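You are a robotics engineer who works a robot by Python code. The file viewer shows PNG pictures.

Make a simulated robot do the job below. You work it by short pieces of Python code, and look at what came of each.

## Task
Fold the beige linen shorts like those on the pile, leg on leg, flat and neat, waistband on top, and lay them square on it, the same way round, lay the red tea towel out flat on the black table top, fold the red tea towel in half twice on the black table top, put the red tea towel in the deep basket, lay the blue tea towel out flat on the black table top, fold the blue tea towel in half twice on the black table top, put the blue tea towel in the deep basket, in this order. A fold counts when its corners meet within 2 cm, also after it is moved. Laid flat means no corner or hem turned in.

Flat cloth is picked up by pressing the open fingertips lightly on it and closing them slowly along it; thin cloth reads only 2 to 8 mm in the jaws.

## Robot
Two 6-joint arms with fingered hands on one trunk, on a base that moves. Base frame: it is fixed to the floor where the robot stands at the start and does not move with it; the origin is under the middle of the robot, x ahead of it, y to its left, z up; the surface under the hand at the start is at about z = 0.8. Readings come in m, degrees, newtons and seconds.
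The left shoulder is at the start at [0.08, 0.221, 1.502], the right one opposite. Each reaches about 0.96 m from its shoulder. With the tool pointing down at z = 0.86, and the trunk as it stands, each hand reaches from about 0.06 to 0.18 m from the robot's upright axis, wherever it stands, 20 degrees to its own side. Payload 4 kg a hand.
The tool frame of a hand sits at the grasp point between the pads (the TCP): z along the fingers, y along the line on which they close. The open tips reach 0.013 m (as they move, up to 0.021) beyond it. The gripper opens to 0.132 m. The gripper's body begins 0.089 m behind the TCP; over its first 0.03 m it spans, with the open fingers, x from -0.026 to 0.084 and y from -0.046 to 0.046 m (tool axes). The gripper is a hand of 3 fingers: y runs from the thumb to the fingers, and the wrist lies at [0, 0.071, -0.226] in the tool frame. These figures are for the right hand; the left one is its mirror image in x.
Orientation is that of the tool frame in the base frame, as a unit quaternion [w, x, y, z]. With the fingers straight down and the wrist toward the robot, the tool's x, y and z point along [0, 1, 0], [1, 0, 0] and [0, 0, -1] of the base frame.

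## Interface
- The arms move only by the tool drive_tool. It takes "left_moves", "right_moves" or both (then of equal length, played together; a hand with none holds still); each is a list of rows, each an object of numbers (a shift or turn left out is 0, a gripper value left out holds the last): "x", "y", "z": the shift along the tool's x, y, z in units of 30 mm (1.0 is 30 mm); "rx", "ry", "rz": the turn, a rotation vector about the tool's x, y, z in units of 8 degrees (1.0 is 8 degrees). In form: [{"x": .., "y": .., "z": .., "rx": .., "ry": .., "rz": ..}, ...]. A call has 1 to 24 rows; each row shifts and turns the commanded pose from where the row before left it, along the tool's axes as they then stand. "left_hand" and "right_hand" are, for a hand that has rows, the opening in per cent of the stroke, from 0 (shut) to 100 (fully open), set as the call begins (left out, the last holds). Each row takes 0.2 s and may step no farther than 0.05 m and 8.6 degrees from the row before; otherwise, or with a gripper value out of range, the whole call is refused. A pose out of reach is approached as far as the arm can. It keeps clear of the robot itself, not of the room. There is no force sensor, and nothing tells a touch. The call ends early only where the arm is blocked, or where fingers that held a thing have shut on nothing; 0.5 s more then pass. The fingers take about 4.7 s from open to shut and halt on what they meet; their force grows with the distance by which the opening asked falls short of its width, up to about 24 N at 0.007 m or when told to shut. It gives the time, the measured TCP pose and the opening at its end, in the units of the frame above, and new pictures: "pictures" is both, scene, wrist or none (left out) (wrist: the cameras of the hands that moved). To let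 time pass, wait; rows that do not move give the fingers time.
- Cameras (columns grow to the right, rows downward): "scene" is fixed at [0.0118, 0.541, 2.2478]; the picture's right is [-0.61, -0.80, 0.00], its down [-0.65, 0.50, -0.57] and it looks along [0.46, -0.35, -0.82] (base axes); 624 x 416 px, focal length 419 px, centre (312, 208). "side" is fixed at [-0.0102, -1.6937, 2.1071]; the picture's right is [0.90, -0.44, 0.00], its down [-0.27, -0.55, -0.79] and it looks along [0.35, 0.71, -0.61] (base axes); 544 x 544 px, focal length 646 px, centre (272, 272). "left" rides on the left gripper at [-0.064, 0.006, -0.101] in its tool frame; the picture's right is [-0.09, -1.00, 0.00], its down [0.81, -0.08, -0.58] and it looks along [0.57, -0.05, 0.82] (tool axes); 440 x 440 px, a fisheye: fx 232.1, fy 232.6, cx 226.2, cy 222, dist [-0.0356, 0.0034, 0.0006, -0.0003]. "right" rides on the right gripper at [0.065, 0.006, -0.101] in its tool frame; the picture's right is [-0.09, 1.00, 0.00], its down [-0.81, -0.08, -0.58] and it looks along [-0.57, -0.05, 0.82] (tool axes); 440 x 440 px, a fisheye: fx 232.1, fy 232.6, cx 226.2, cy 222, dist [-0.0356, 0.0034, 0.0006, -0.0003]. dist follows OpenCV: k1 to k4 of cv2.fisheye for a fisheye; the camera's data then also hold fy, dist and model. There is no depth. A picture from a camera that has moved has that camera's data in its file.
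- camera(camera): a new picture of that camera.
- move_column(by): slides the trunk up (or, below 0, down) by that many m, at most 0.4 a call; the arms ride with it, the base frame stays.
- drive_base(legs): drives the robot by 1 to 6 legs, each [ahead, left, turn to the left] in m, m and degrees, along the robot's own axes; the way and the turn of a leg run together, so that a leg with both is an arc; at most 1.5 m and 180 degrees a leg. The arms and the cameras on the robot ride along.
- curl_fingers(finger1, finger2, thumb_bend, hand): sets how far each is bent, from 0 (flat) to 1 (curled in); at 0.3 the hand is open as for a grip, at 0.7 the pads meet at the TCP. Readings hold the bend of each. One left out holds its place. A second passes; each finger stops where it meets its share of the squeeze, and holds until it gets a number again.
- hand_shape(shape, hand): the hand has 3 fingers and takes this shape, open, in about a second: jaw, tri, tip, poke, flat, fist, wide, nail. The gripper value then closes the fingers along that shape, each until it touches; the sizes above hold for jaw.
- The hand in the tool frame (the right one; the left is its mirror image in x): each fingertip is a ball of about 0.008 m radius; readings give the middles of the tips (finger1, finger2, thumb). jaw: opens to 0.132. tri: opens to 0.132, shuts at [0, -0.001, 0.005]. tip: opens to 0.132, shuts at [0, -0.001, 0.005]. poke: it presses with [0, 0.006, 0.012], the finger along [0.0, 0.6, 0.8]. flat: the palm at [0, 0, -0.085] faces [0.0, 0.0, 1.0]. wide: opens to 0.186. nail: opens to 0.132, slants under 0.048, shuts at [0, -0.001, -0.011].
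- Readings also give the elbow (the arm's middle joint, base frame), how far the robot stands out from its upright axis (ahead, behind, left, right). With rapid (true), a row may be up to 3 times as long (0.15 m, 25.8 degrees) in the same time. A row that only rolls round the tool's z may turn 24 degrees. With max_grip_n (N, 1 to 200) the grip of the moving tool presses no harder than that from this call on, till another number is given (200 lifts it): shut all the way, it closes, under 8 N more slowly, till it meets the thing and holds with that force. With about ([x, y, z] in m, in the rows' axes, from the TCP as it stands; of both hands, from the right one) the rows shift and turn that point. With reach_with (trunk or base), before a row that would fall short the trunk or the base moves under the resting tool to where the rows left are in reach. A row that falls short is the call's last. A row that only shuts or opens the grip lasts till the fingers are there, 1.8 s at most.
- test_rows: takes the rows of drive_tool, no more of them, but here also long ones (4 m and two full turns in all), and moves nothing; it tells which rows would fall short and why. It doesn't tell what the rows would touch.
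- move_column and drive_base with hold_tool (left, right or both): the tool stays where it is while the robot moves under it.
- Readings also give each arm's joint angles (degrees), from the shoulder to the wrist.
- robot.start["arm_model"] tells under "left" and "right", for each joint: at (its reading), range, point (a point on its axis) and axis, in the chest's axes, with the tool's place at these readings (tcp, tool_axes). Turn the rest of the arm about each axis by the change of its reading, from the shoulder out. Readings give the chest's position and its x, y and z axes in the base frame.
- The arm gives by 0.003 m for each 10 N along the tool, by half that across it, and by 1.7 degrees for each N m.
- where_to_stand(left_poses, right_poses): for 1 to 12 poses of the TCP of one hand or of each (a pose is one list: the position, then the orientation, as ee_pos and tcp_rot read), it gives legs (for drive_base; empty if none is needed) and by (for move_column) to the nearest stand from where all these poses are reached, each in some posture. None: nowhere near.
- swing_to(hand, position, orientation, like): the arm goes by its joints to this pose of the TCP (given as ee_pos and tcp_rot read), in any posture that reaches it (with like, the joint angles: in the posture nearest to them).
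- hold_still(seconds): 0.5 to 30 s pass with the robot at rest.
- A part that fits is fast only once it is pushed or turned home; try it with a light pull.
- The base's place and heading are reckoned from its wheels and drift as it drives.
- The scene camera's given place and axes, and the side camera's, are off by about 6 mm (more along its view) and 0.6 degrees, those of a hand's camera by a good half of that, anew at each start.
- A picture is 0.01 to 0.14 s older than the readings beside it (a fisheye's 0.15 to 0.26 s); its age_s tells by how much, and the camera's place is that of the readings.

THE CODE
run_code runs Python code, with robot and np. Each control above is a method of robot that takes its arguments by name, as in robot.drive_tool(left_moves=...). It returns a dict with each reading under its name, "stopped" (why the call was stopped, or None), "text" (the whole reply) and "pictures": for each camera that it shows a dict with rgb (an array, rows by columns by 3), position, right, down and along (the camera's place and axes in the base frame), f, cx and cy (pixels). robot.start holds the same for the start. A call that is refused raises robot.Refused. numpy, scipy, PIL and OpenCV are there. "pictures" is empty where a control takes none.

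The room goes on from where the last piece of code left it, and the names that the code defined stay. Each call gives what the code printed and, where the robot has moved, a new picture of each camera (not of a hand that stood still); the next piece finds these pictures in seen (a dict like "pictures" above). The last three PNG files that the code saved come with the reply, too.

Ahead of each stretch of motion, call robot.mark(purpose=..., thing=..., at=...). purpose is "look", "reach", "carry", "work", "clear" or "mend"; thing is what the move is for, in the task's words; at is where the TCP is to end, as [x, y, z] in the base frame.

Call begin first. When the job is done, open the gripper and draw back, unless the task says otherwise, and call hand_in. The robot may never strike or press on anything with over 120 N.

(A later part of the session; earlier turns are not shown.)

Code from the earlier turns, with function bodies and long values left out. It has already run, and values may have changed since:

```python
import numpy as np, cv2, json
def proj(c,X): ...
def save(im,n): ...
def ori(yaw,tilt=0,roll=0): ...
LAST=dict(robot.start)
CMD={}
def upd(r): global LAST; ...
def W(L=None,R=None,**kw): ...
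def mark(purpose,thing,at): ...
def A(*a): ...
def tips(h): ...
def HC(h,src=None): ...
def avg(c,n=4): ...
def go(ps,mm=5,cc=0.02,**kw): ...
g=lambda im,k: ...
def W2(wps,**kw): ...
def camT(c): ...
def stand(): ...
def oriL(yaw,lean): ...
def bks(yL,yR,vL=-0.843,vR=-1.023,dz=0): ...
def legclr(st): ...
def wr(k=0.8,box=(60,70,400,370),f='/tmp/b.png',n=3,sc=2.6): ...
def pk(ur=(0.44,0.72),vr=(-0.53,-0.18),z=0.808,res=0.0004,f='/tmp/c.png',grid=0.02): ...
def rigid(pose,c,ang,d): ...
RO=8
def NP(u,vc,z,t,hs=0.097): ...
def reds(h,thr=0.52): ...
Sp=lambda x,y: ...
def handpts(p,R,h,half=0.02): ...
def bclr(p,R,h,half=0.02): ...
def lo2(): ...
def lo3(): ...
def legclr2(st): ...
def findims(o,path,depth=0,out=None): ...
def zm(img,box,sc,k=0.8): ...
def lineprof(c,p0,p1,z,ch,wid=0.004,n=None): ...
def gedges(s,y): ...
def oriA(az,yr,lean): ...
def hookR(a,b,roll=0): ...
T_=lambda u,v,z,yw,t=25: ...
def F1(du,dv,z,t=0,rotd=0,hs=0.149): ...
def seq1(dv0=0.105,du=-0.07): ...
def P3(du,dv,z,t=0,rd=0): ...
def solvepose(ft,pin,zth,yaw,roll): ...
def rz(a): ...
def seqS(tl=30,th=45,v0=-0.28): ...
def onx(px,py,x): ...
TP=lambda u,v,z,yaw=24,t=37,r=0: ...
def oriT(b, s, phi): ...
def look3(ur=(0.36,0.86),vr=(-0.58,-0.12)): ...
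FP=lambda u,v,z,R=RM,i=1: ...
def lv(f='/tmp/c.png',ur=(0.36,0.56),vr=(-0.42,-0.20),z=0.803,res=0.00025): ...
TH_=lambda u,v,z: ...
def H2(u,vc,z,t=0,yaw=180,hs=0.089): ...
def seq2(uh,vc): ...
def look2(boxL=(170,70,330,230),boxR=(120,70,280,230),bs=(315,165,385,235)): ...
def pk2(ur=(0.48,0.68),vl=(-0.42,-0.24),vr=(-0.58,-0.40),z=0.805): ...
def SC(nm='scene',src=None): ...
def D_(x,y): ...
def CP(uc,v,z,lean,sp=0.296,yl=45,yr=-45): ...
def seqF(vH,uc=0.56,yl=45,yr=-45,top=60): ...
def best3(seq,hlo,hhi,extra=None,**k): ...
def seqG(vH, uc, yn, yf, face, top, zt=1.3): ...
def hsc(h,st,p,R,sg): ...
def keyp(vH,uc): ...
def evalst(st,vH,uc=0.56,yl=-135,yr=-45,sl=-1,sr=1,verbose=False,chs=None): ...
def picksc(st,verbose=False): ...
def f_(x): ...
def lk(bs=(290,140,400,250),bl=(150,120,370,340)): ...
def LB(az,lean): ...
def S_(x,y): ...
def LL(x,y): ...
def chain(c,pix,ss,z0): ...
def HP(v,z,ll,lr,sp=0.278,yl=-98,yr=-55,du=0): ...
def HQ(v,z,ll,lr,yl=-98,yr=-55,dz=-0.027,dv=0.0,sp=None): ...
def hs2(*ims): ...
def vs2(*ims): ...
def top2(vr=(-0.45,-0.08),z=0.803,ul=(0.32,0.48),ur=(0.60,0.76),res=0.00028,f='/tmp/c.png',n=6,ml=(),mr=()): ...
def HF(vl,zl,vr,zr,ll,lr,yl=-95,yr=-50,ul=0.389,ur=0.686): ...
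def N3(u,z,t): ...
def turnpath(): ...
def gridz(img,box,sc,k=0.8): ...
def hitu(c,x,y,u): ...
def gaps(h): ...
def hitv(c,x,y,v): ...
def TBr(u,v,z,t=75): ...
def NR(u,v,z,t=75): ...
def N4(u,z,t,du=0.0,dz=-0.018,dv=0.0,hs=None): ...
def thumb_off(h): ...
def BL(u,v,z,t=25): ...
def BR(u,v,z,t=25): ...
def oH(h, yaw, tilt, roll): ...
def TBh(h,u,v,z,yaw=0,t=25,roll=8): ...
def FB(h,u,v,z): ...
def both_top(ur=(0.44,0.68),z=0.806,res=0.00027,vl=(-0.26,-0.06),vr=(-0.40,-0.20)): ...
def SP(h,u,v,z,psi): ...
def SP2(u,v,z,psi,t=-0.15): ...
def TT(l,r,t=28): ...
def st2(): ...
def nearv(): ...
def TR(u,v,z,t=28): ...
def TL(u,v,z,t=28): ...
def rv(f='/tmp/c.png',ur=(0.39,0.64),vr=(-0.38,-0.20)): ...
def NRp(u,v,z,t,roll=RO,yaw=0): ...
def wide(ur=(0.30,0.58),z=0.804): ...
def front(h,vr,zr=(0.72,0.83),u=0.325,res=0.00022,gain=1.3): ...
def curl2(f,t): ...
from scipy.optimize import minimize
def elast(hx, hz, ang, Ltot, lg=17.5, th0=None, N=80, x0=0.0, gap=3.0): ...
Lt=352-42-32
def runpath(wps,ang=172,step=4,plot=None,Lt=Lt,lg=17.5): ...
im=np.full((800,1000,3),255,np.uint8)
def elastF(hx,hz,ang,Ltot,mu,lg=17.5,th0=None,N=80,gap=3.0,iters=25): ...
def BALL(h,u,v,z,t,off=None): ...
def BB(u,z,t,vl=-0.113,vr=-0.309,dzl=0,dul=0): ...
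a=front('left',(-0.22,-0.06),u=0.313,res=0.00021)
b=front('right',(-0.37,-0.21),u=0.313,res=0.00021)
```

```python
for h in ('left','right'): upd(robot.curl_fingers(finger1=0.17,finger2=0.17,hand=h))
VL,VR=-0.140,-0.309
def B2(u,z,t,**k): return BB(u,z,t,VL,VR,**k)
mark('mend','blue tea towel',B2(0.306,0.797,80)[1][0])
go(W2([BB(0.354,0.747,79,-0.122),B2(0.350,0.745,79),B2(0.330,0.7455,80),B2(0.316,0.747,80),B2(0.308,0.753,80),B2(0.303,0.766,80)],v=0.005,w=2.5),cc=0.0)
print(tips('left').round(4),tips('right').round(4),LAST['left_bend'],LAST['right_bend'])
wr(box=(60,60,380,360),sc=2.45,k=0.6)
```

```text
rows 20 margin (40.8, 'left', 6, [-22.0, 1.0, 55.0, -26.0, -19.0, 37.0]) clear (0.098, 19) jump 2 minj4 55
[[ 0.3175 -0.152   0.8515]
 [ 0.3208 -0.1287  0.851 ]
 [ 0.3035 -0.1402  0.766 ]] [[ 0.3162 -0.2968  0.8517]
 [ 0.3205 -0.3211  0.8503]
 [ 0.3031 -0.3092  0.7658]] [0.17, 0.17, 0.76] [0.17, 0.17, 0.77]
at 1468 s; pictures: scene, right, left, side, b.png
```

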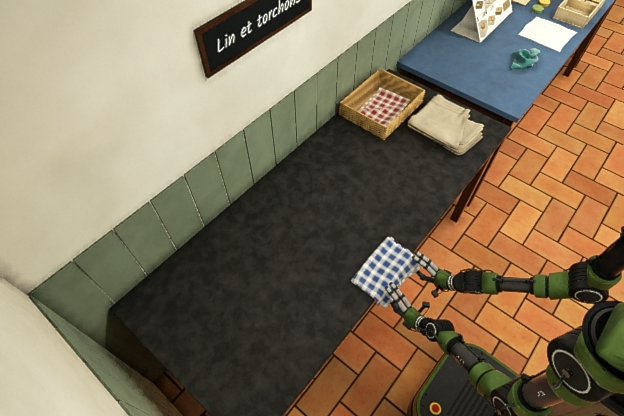

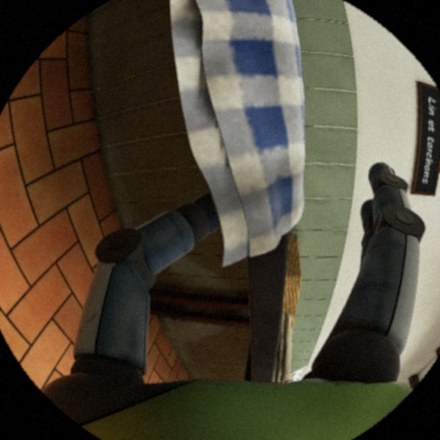

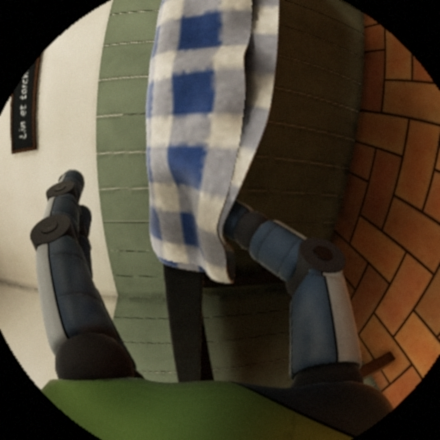

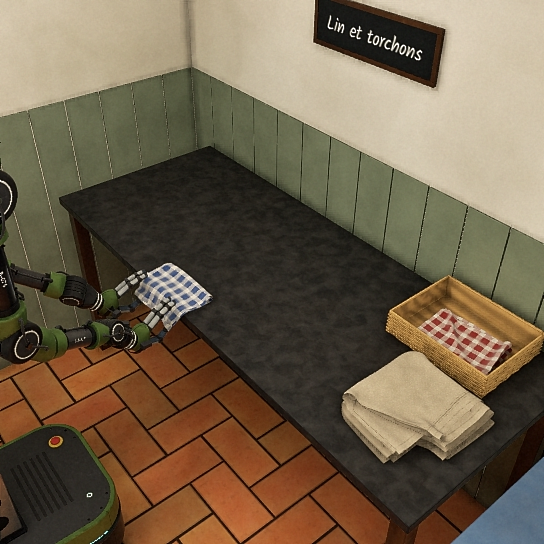

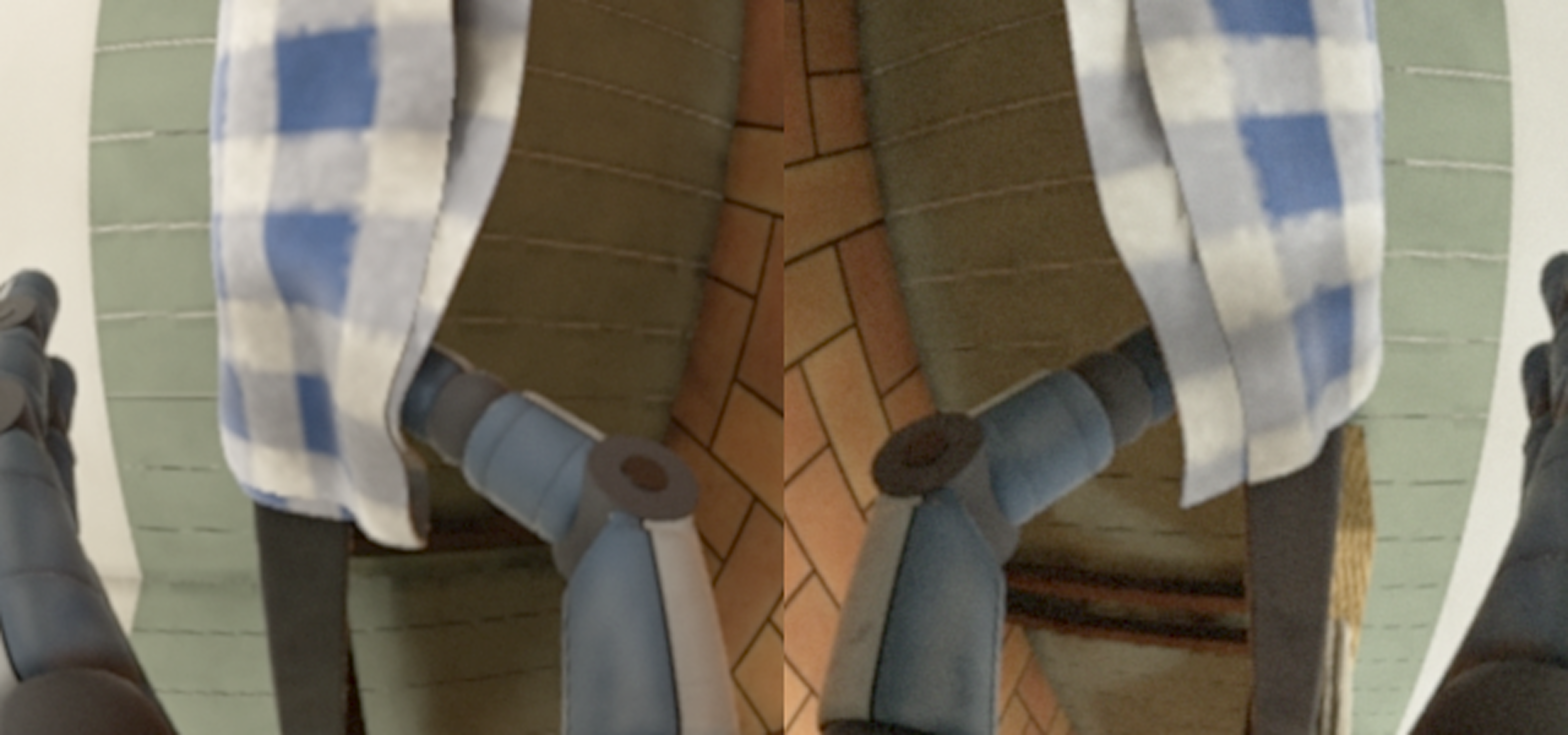

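```python
go(W2([B2(0.302,0.780,80),B2(0.305,0.794,80)],v=0.004,w=2.5),cc=0.0)
print(tips('left').round(4),tips('right').round(4),LAST['left_bend'],LAST['right_bend'])
wr(box=(60,60,380,360),sc=2.45,k=0.6)
```

```text
rows 9 margin (53.8, 'right', 8, [-21.0, -12.0, 77.0, -17.0, -26.0, 27.0]) clear (0.098, 8) jump 1 minj4 69
[[ 0.319  -0.1522  0.8792]
 [ 0.3223 -0.1289  0.8787]
 [ 0.305  -0.1404  0.7937]] [[ 0.3177 -0.2967  0.8798]
 [ 0.3221 -0.321   0.8784]
 [ 0.3047 -0.309   0.7939]] [0.17, 0.17, 0.76] [0.17, 0.17, 0.77]
at 1470 s; pictures: scene, right, left, side, b.png
```

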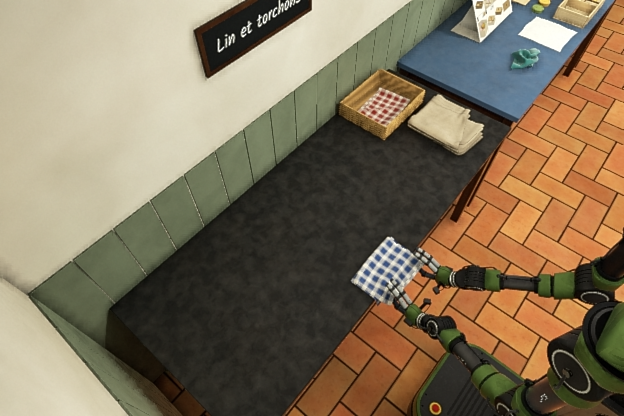

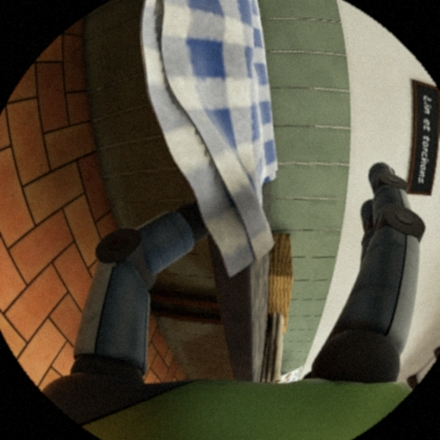

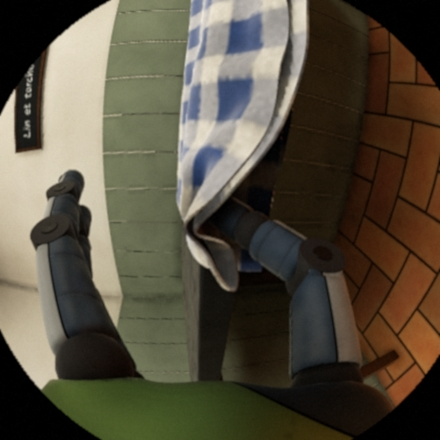

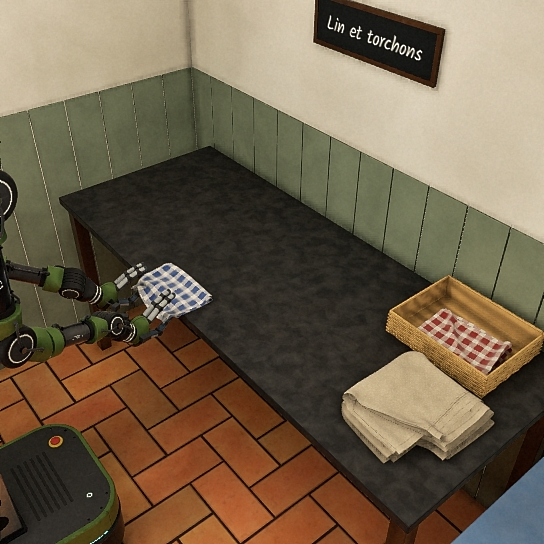

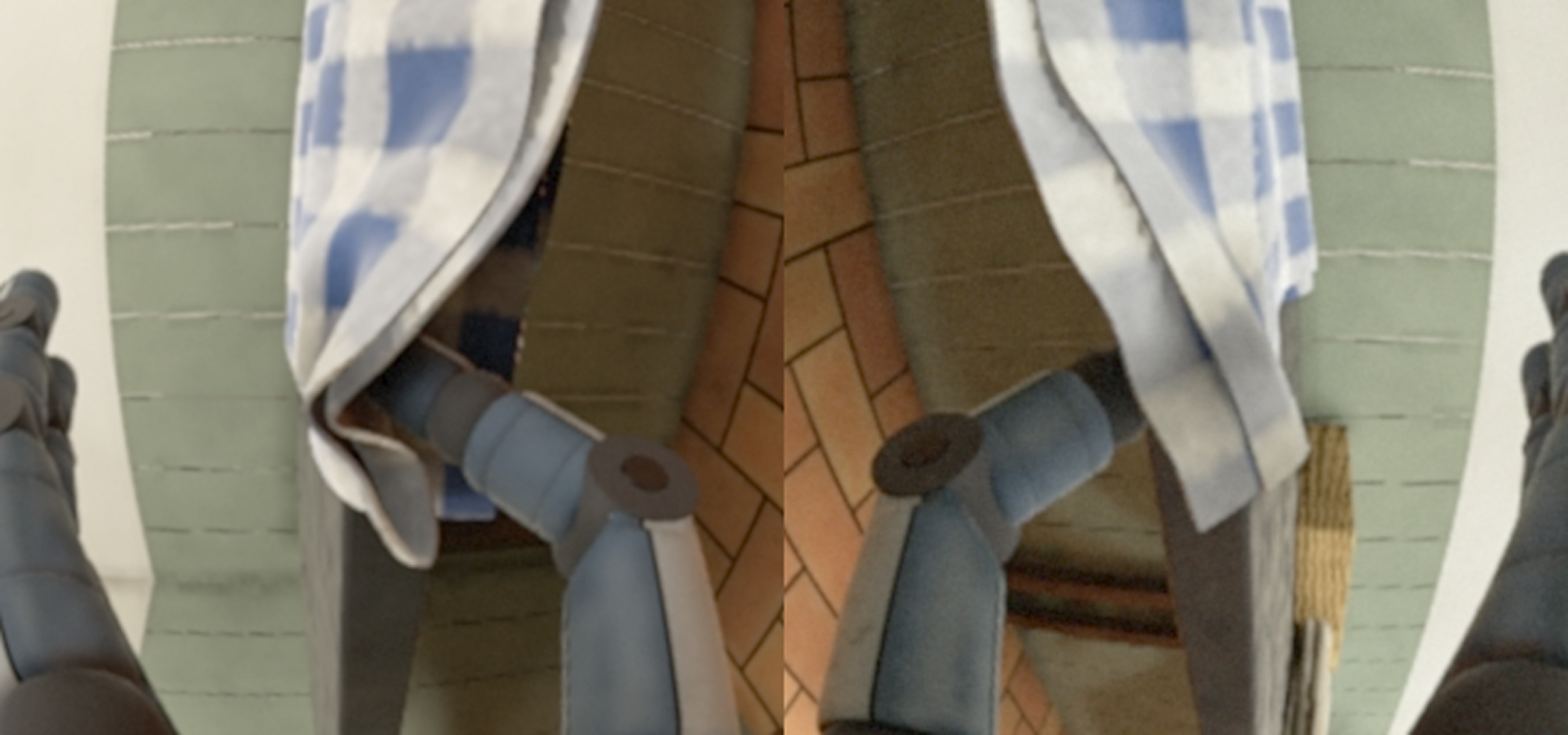

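```python
for c in ('left','right'): avg(c,8)
sv={c:dict(seen[c]) for c in ('left','right')}
for c in ('left','right'): seen[c]['rgb']=g(sv[c]['rgb'],0.55)
a=front('left',(-0.25,-0.06),u=0.322,res=0.00025,gain=1.0); b=front('right',(-0.37,-0.18),u=0.322,res=0.00025,gain=1.0)
for c in ('left','right'): seen[c]=sv[c]
save(np.hstack([a[:,:760],b[:,:760]]),'/tmp/a.png')
avg('side',6)
save(zm(seen['side']['rgb'],(120,250,230,350),8,0.9),'/tmp/c.png')
```

```text
at 1470 s; pictures: a.png, c.png
```

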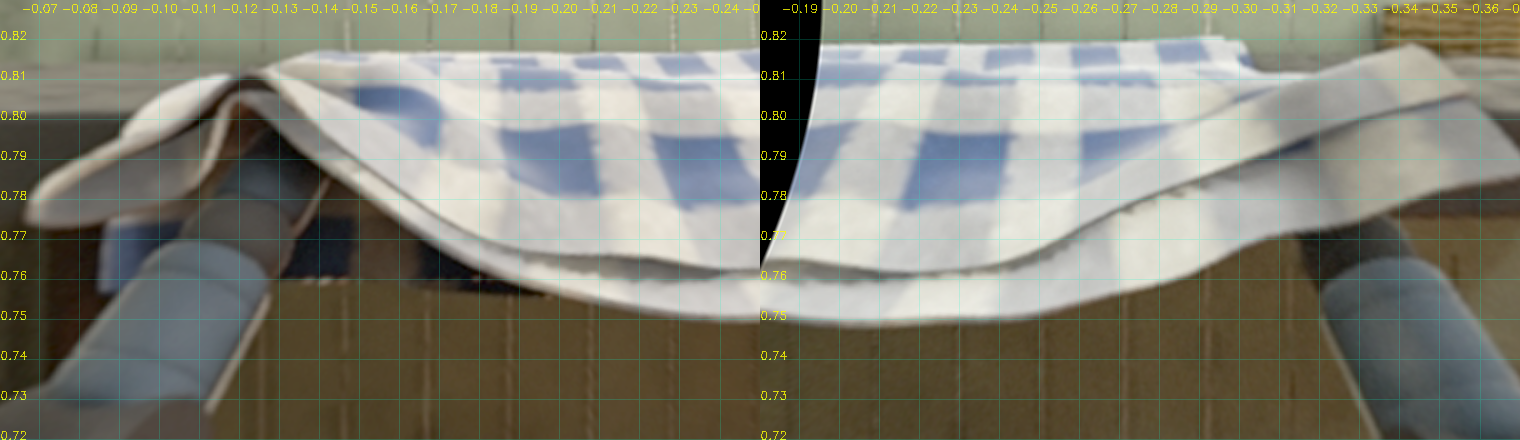

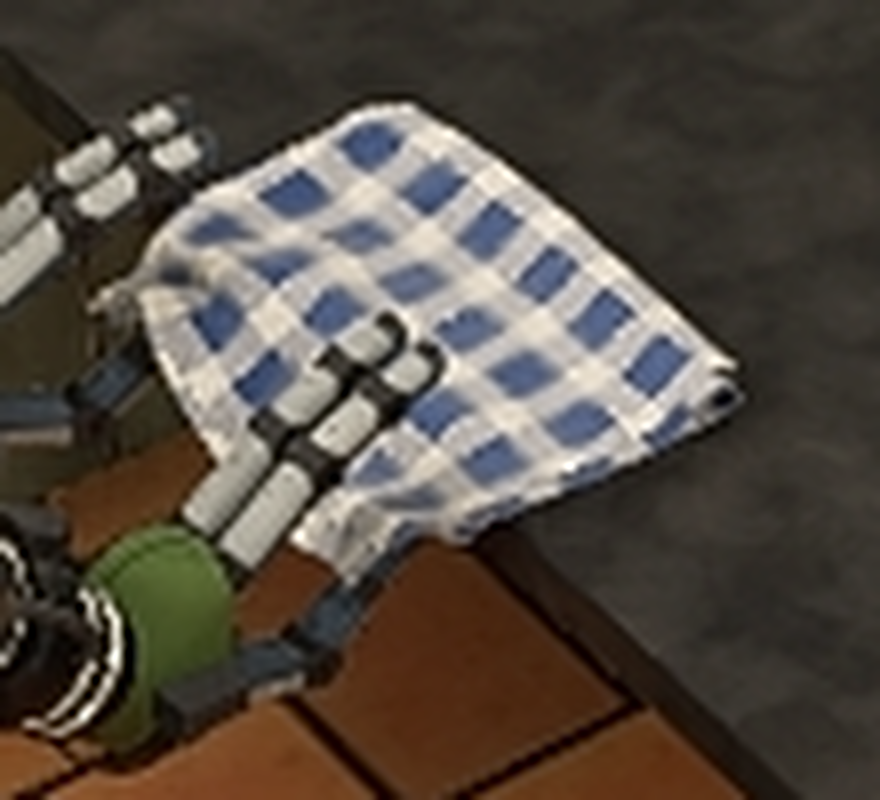

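```python
go(W(R=[BALL('right',0.284,VR,0.795,80)],v=0.004,w=2.5),cc=0.0)
print(tips('right').round(4))
avg('right',6); avg('side',6)
save(np.hstack([zm(seen['right']['rgb'],(100,60,340,330),3.3,0.6),cv2.resize(zm(seen['side']['rgb'],(120,250,230,350),8,0.9),(891,891))]),'/tmp/c.png')
```

```text
rows 7 margin (50.9, 'right', 6, [-23.0, -15.0, 80.0, -20.0, -27.0, 31.0]) clear (0.098, 2) jump 1 minj4 78
[[ 0.2969 -0.2966  0.8811]
 [ 0.3012 -0.3209  0.8797]
 [ 0.2837 -0.309   0.7952]]
at 1472 s; pictures: scene, right, side, c.png
```

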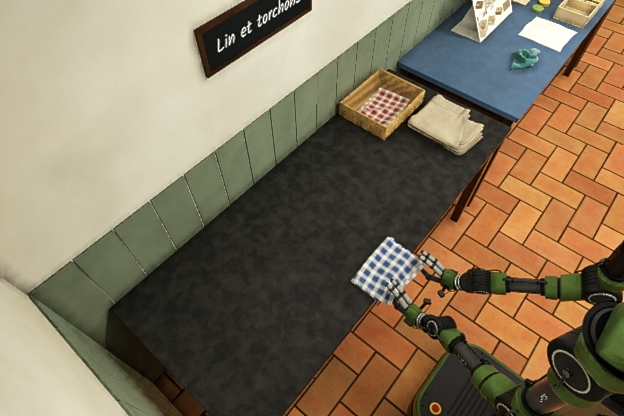

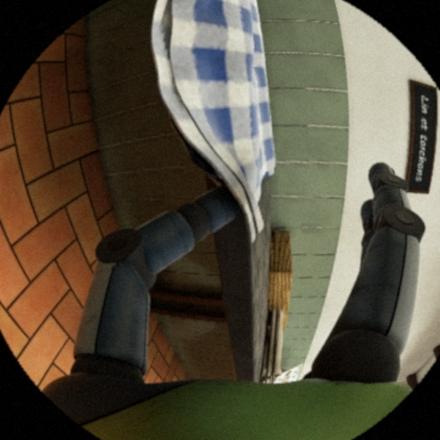

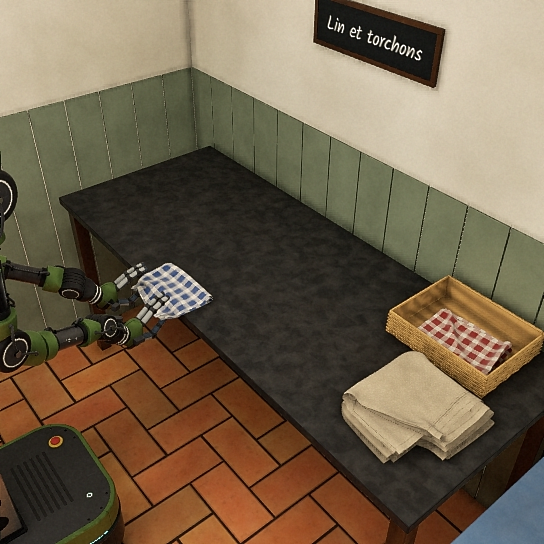

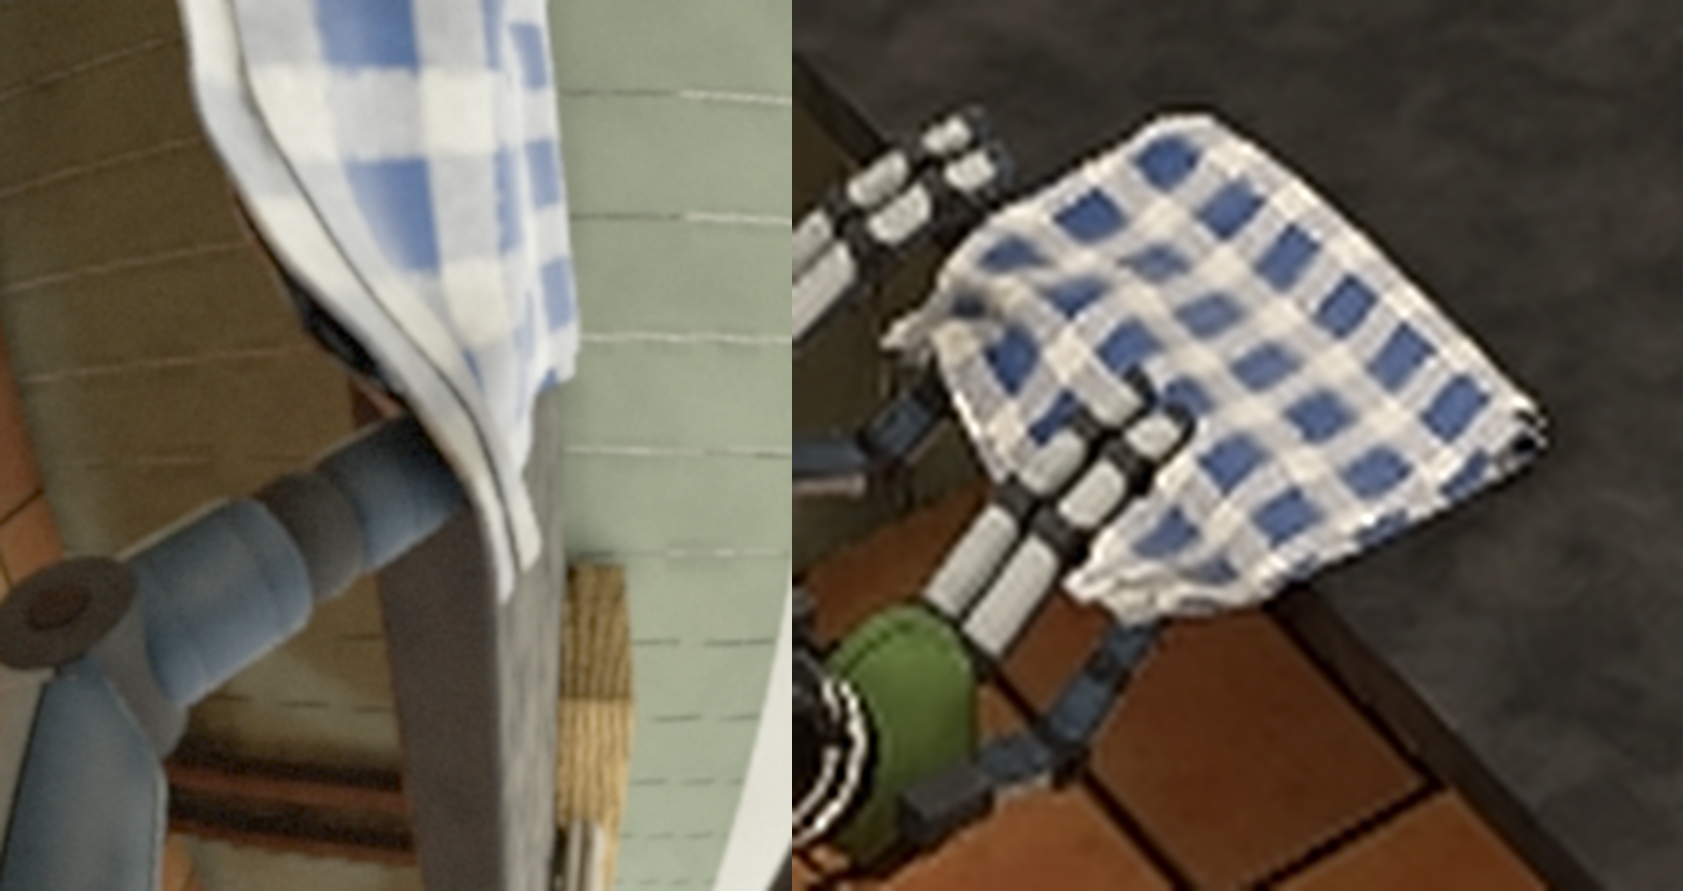

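```python
go(W(R=[BALL('right',0.278,VR,0.797,80)],v=0.003,w=2.5),cc=0.0)
print(tips('right').round(4))
avg('right',6); avg('side',6)
save(np.hstack([zm(seen['right']['rgb'],(100,60,340,330),3.3,0.55),cv2.resize(zm(seen['side']['rgb'],(120,250,230,350),8,0.9),(891,891))]),'/tmp/c.png')
```

```text
rows 4 margin (50.0, 'right', 3, [-24.0, -16.0, 81.0, -21.0, -27.0, 32.0]) clear (0.099, 0) jump 0 minj4 80
[[ 0.2907 -0.2966  0.8829]
 [ 0.295  -0.3209  0.8815]
 [ 0.2775 -0.309   0.797 ]]
at 1474 s; pictures: scene, right, side, c.png
```

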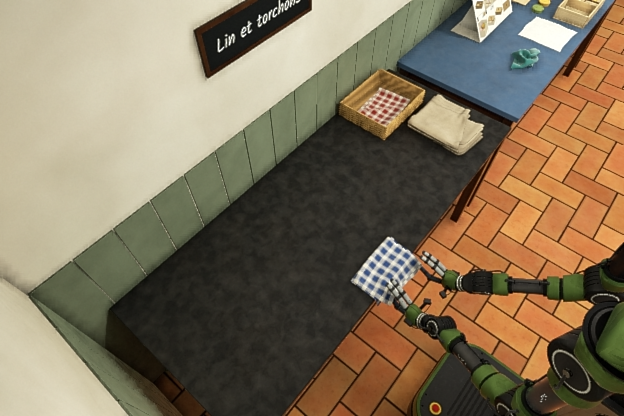

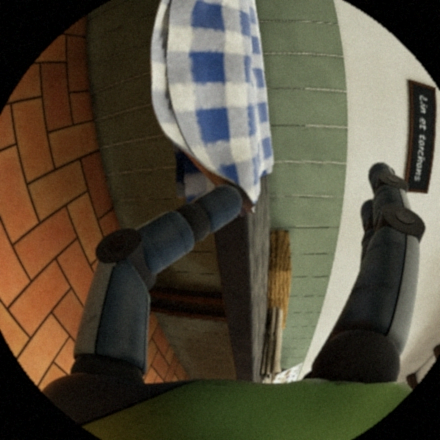

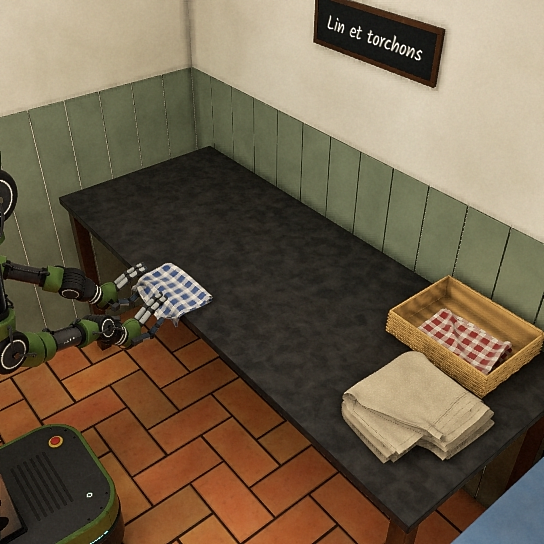

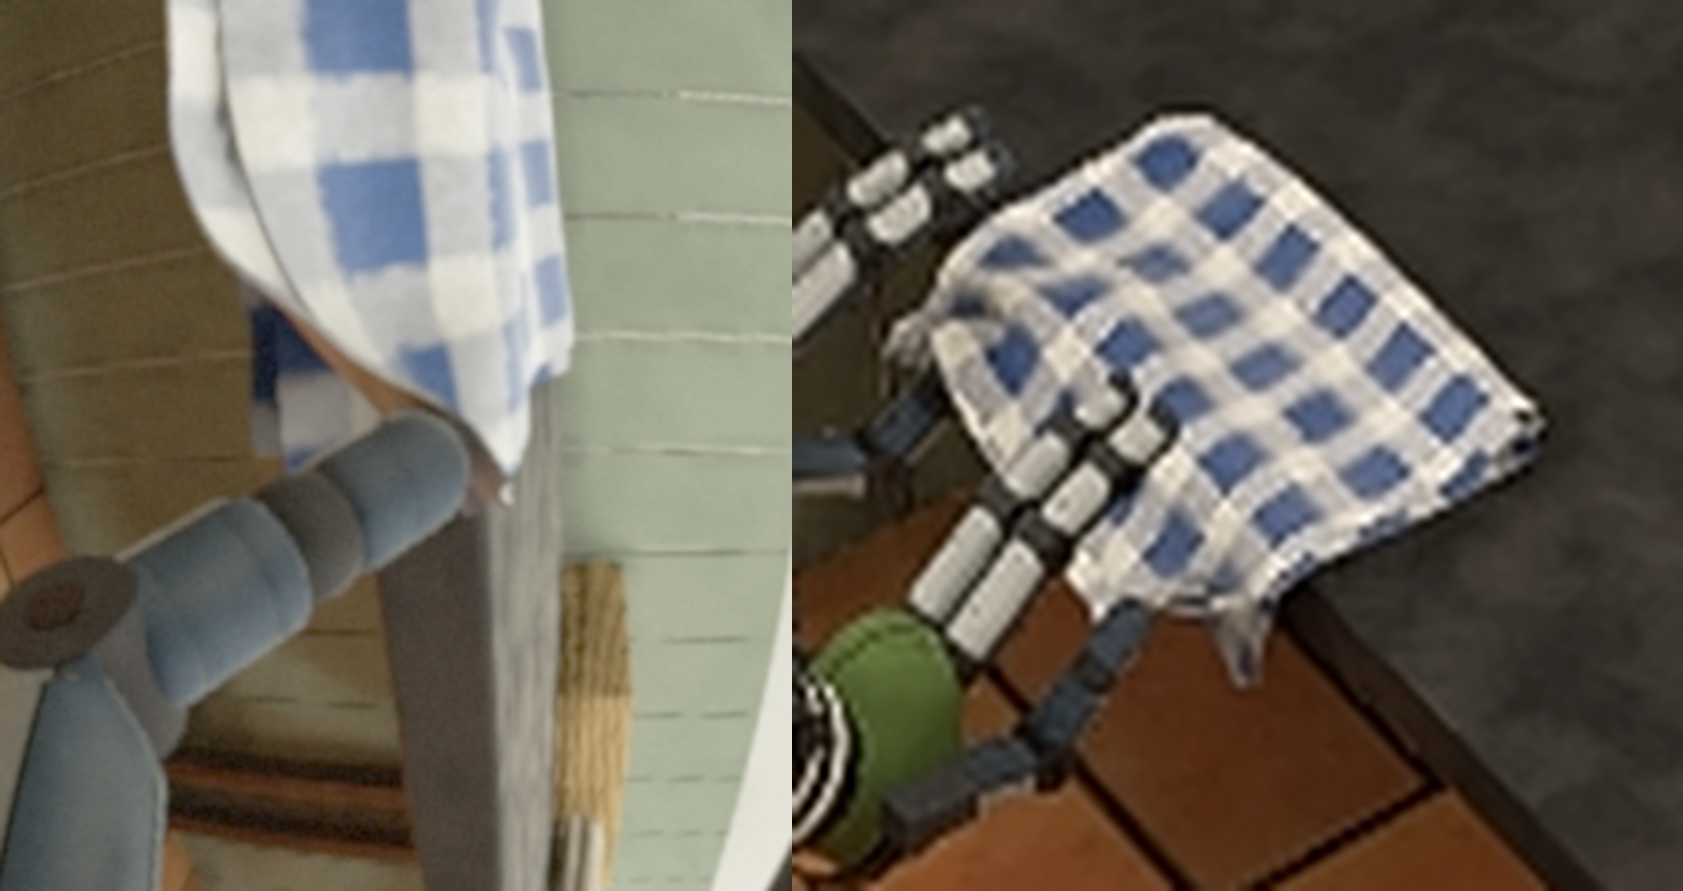

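```python
avg('right',10); sv=dict(seen['right']); seen['right']['rgb']=g(sv['rgb'],0.55)
b=front('right',(-0.37,-0.24),zr=(0.73,0.82),u=0.325,res=0.00013,gain=1.0); seen['right']=sv
save(b,'/tmp/a.png'); print(HC('right')['position'])
LOWPIC=dict(seen['right'])
```

```text
[ 0.17025166 -0.26205462  0.82267693]
at 1474 s; pictures: a.png
```

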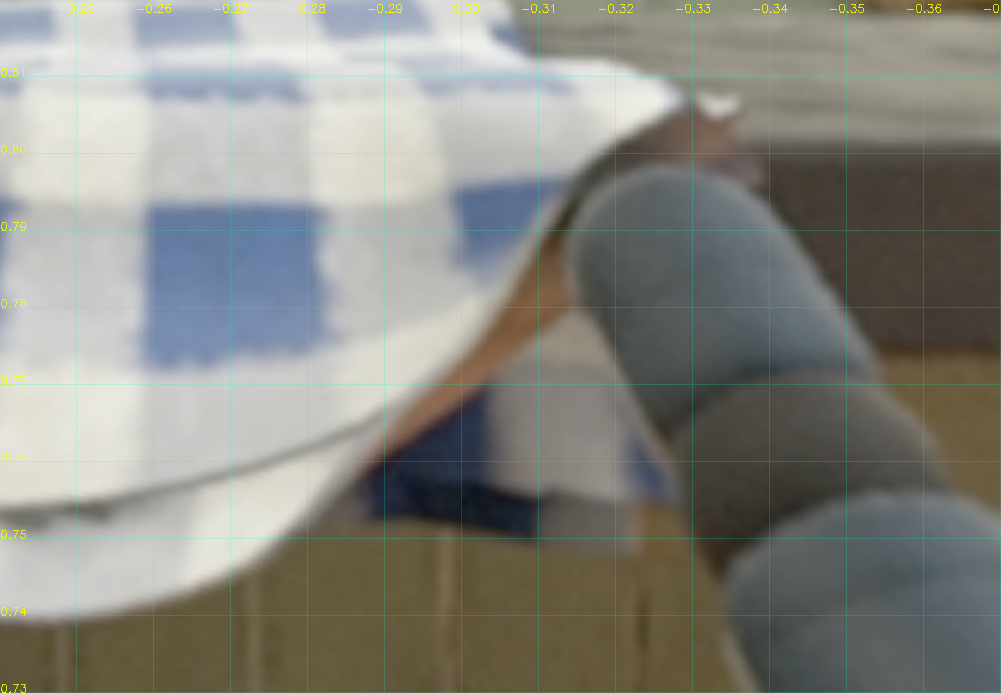

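```python
VL=-0.120
go(W(L=[BALL('left',0.303,VL,0.795,80)],v=0.004,w=2.5),cc=0.0)
print(tips('left').round(4))
wr(box=(60,60,380,360),sc=2.45,k=0.6)
avg('side',6); avg('scene',6)
save(np.hstack([zm(seen['side']['rgb'],(120,250,230,350),8,0.9),zm(seen['scene']['rgb'],(335,225,435,325),8,0.9)]),'/tmp/c.png')
```

```text
rows 7 margin (53.7, 'left', 6, [-22.0, -12.0, 78.0, -19.0, -27.0, 29.0]) clear (0.102, 0) jump 1 minj4 76
[[ 0.3172 -0.1322  0.8809]
 [ 0.3205 -0.109   0.8804]
 [ 0.3031 -0.1206  0.7954]]
at 1476 s; pictures: scene, left, side, b.png, c.png
```

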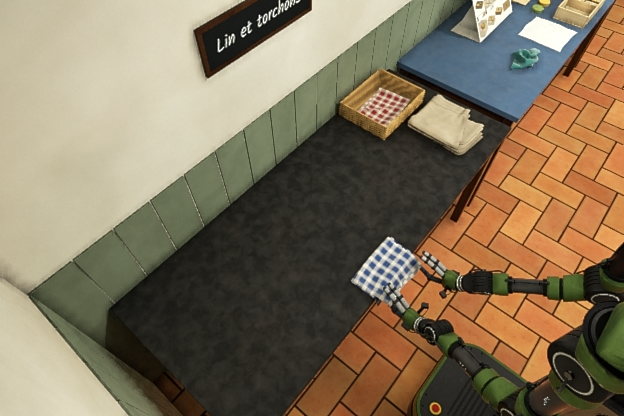

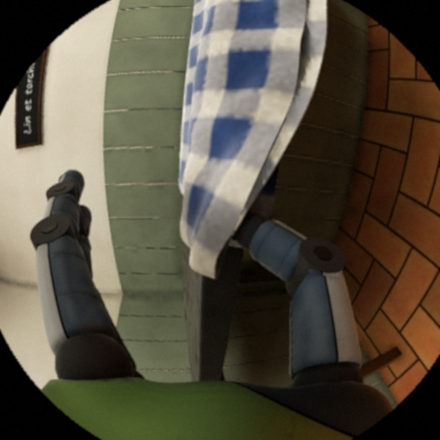

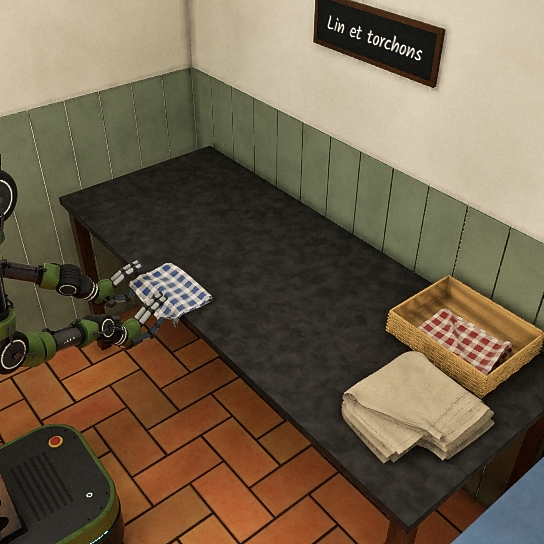

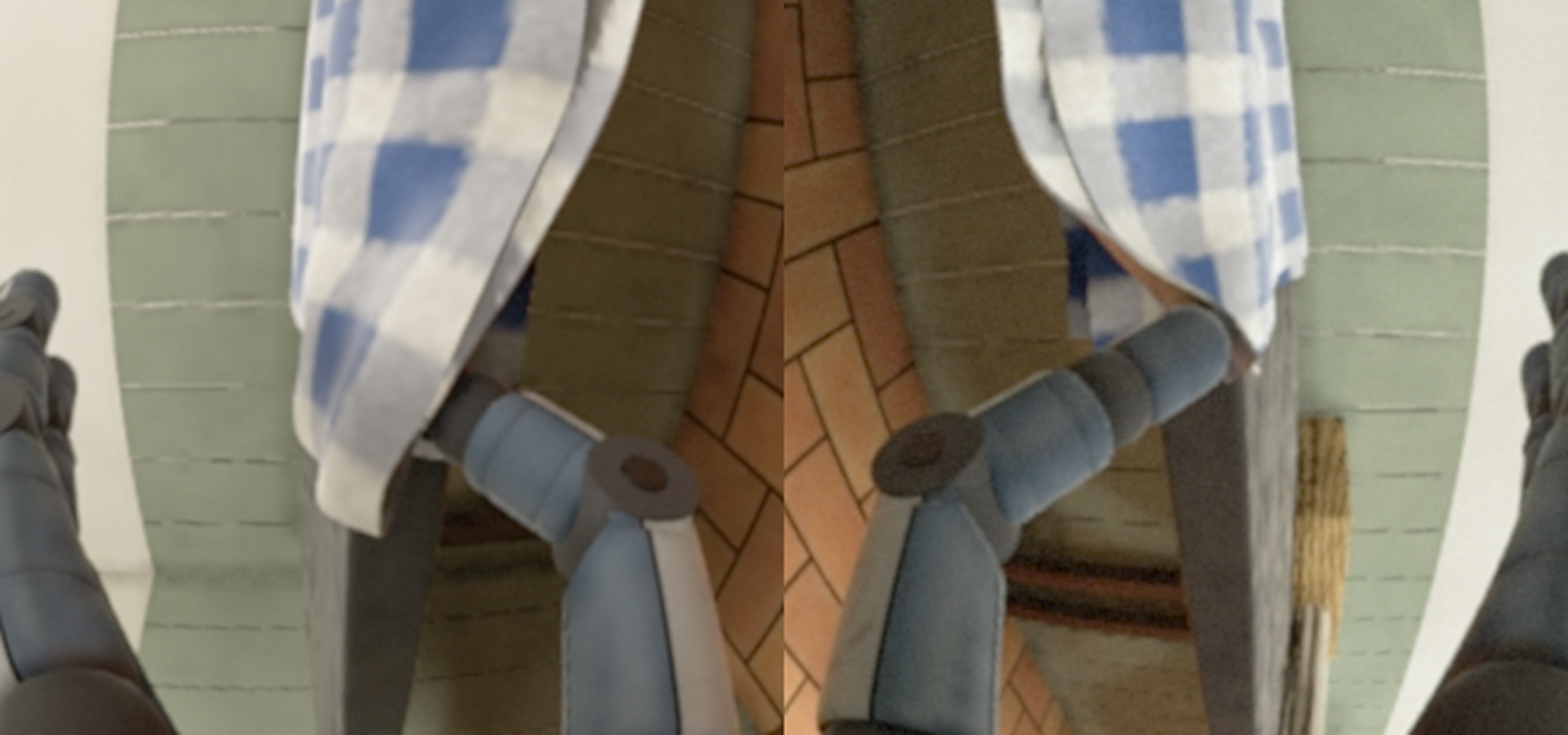

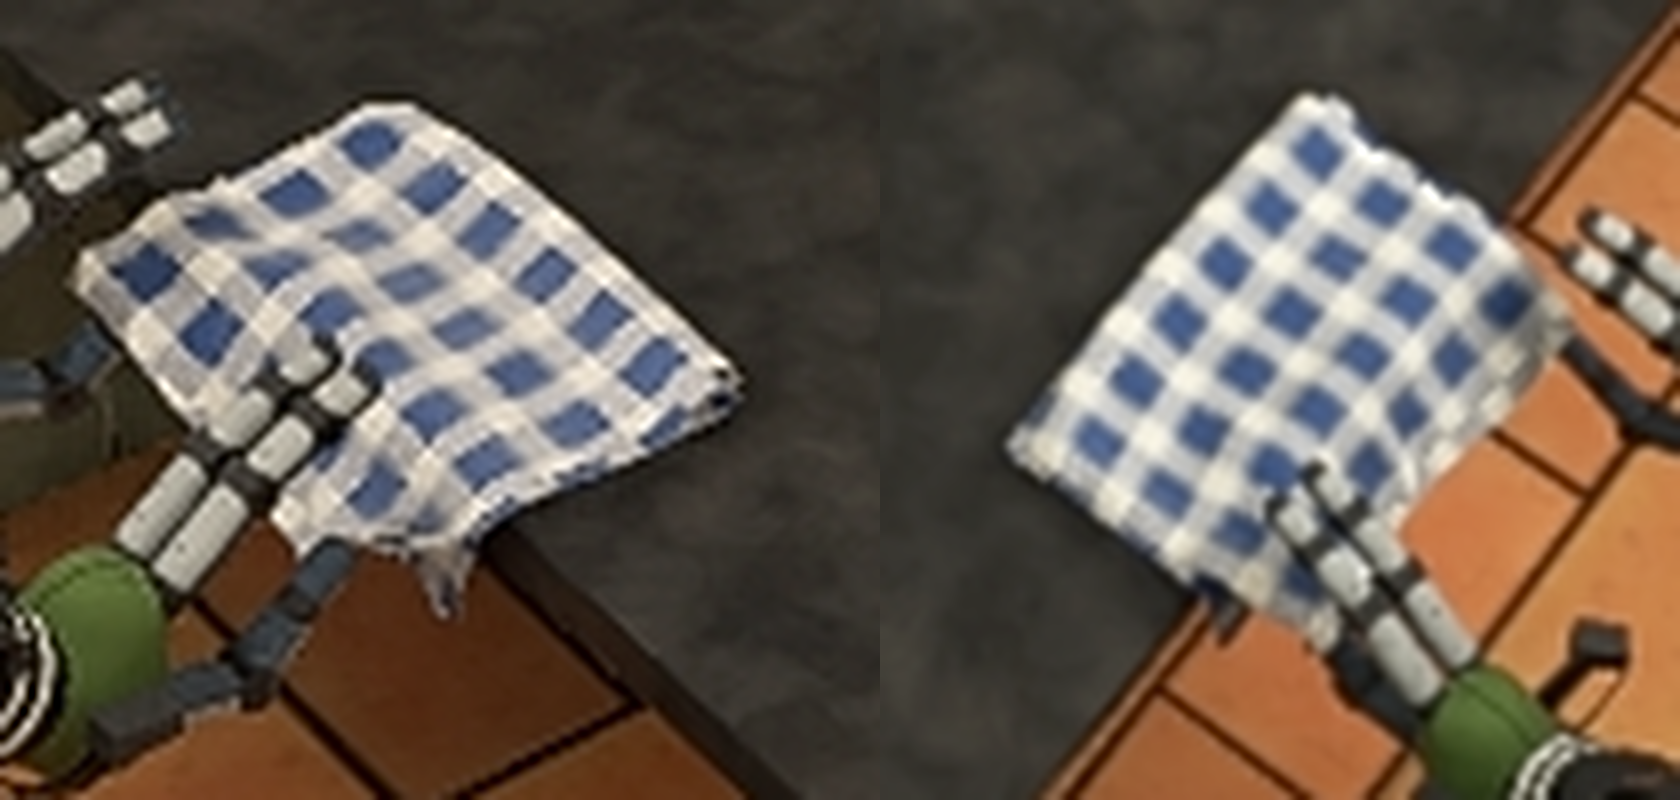

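```python
upd(robot.curl_fingers(finger1=0.76,finger2=0.76,hand='left'))
p,R=CMD['left']; go(W(L=[(p+A(0,0,0.004),R),(p+A(0,0,0.012),R)],v=0.002),cc=0.0)
print(tips('left').round(4),gaps('left'),LAST['left_bend'])
upd(robot.curl_fingers(thumb_bend=0.725,hand='left'))
print(tips('left').round(4),gaps('left'),LAST['left_bend'])
wr(box=(60,60,380,360),sc=2.45,k=0.6)
```

```text
rows 8 margin (52.7, 'left', 7, [-22.0, -13.0, 81.0, -18.0, -29.0, 28.0]) clear (0.119, 0) jump 0 minj4 78
[[ 0.3103 -0.1332  0.8157]
 [ 0.3143 -0.1096  0.8152]
 [ 0.3039 -0.1209  0.8051]] [0.0174 0.0184] [0.69, 0.68, 0.77]
[[ 0.3042 -0.1326  0.8087]
 [ 0.3072 -0.1086  0.8088]
 [ 0.3064 -0.1213  0.7966]] [0.0167 0.0176] [0.73, 0.73, 0.69]
at 1481 s; pictures: scene, left, side, b.png
```

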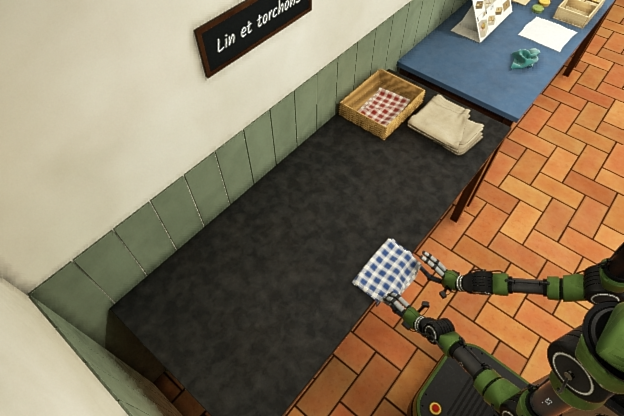

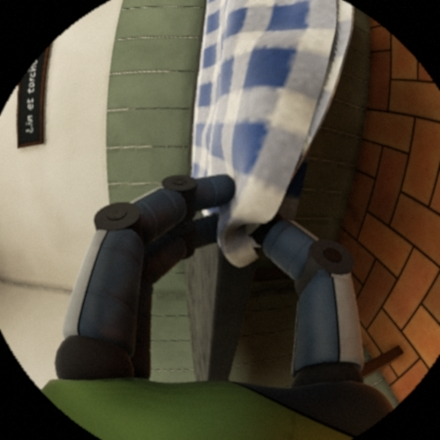

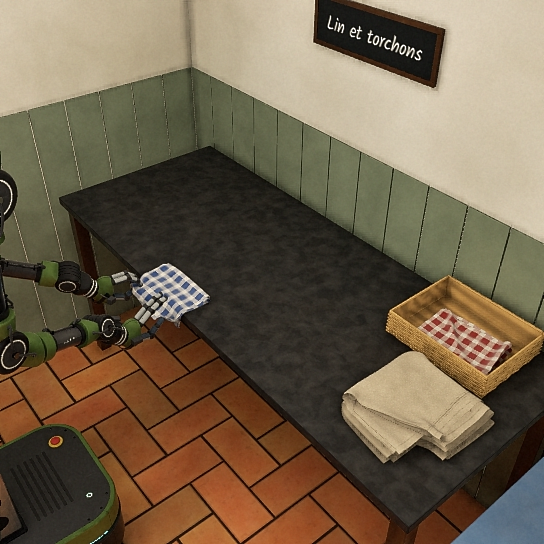

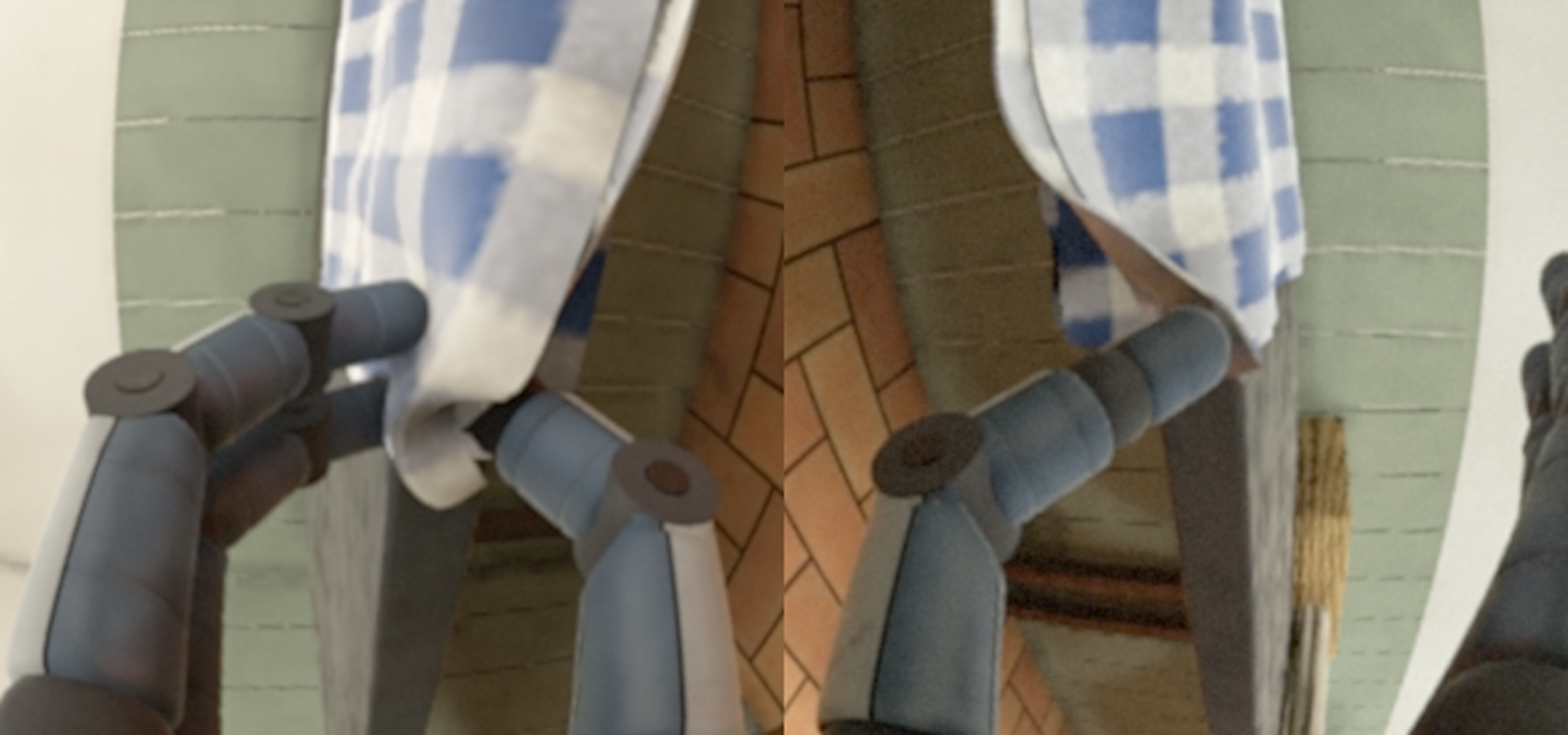

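```python
avg('right',10); avg('side',10); sv=dict(seen['right']); seen['right']['rgb']=g(sv['rgb'],0.55)
b=front('right',(-0.36,-0.24),zr=(0.725,0.82),u=0.322,res=0.00013,gain=1.0); seen['right']=sv
im=zm(seen['side']['rgb'],(150,300,200,345),16,0.7); cs_=SC('side')
for u in (0.312,0.322,0.332):
    P_=hitu(HC('right'),*proj(HC('right'),A(0.322,-0.3235,0.745)),u); p=proj(cs_,P_); cv2.circle(im,(int((p[0]-150+0.5)*16),int((p[1]-300+0.5)*16)),4,(255,0,0),1); print(u,P_.round(4))
p=proj(cs_,tips('right')[2]); cv2.circle(im,(int((p[0]-150+0.5)*16),int((p[1]-300+0.5)*16)),int(0.008/0.0028*16),(0,255,0),1)
save(hs2(b,im),'/tmp/a.png')
```

```text
0.312 [ 0.312  -0.3195  0.7501]
0.322 [ 0.322  -0.3235  0.745 ]
0.332 [ 0.332  -0.3276  0.7399]
at 1481 s; pictures: a.png
```

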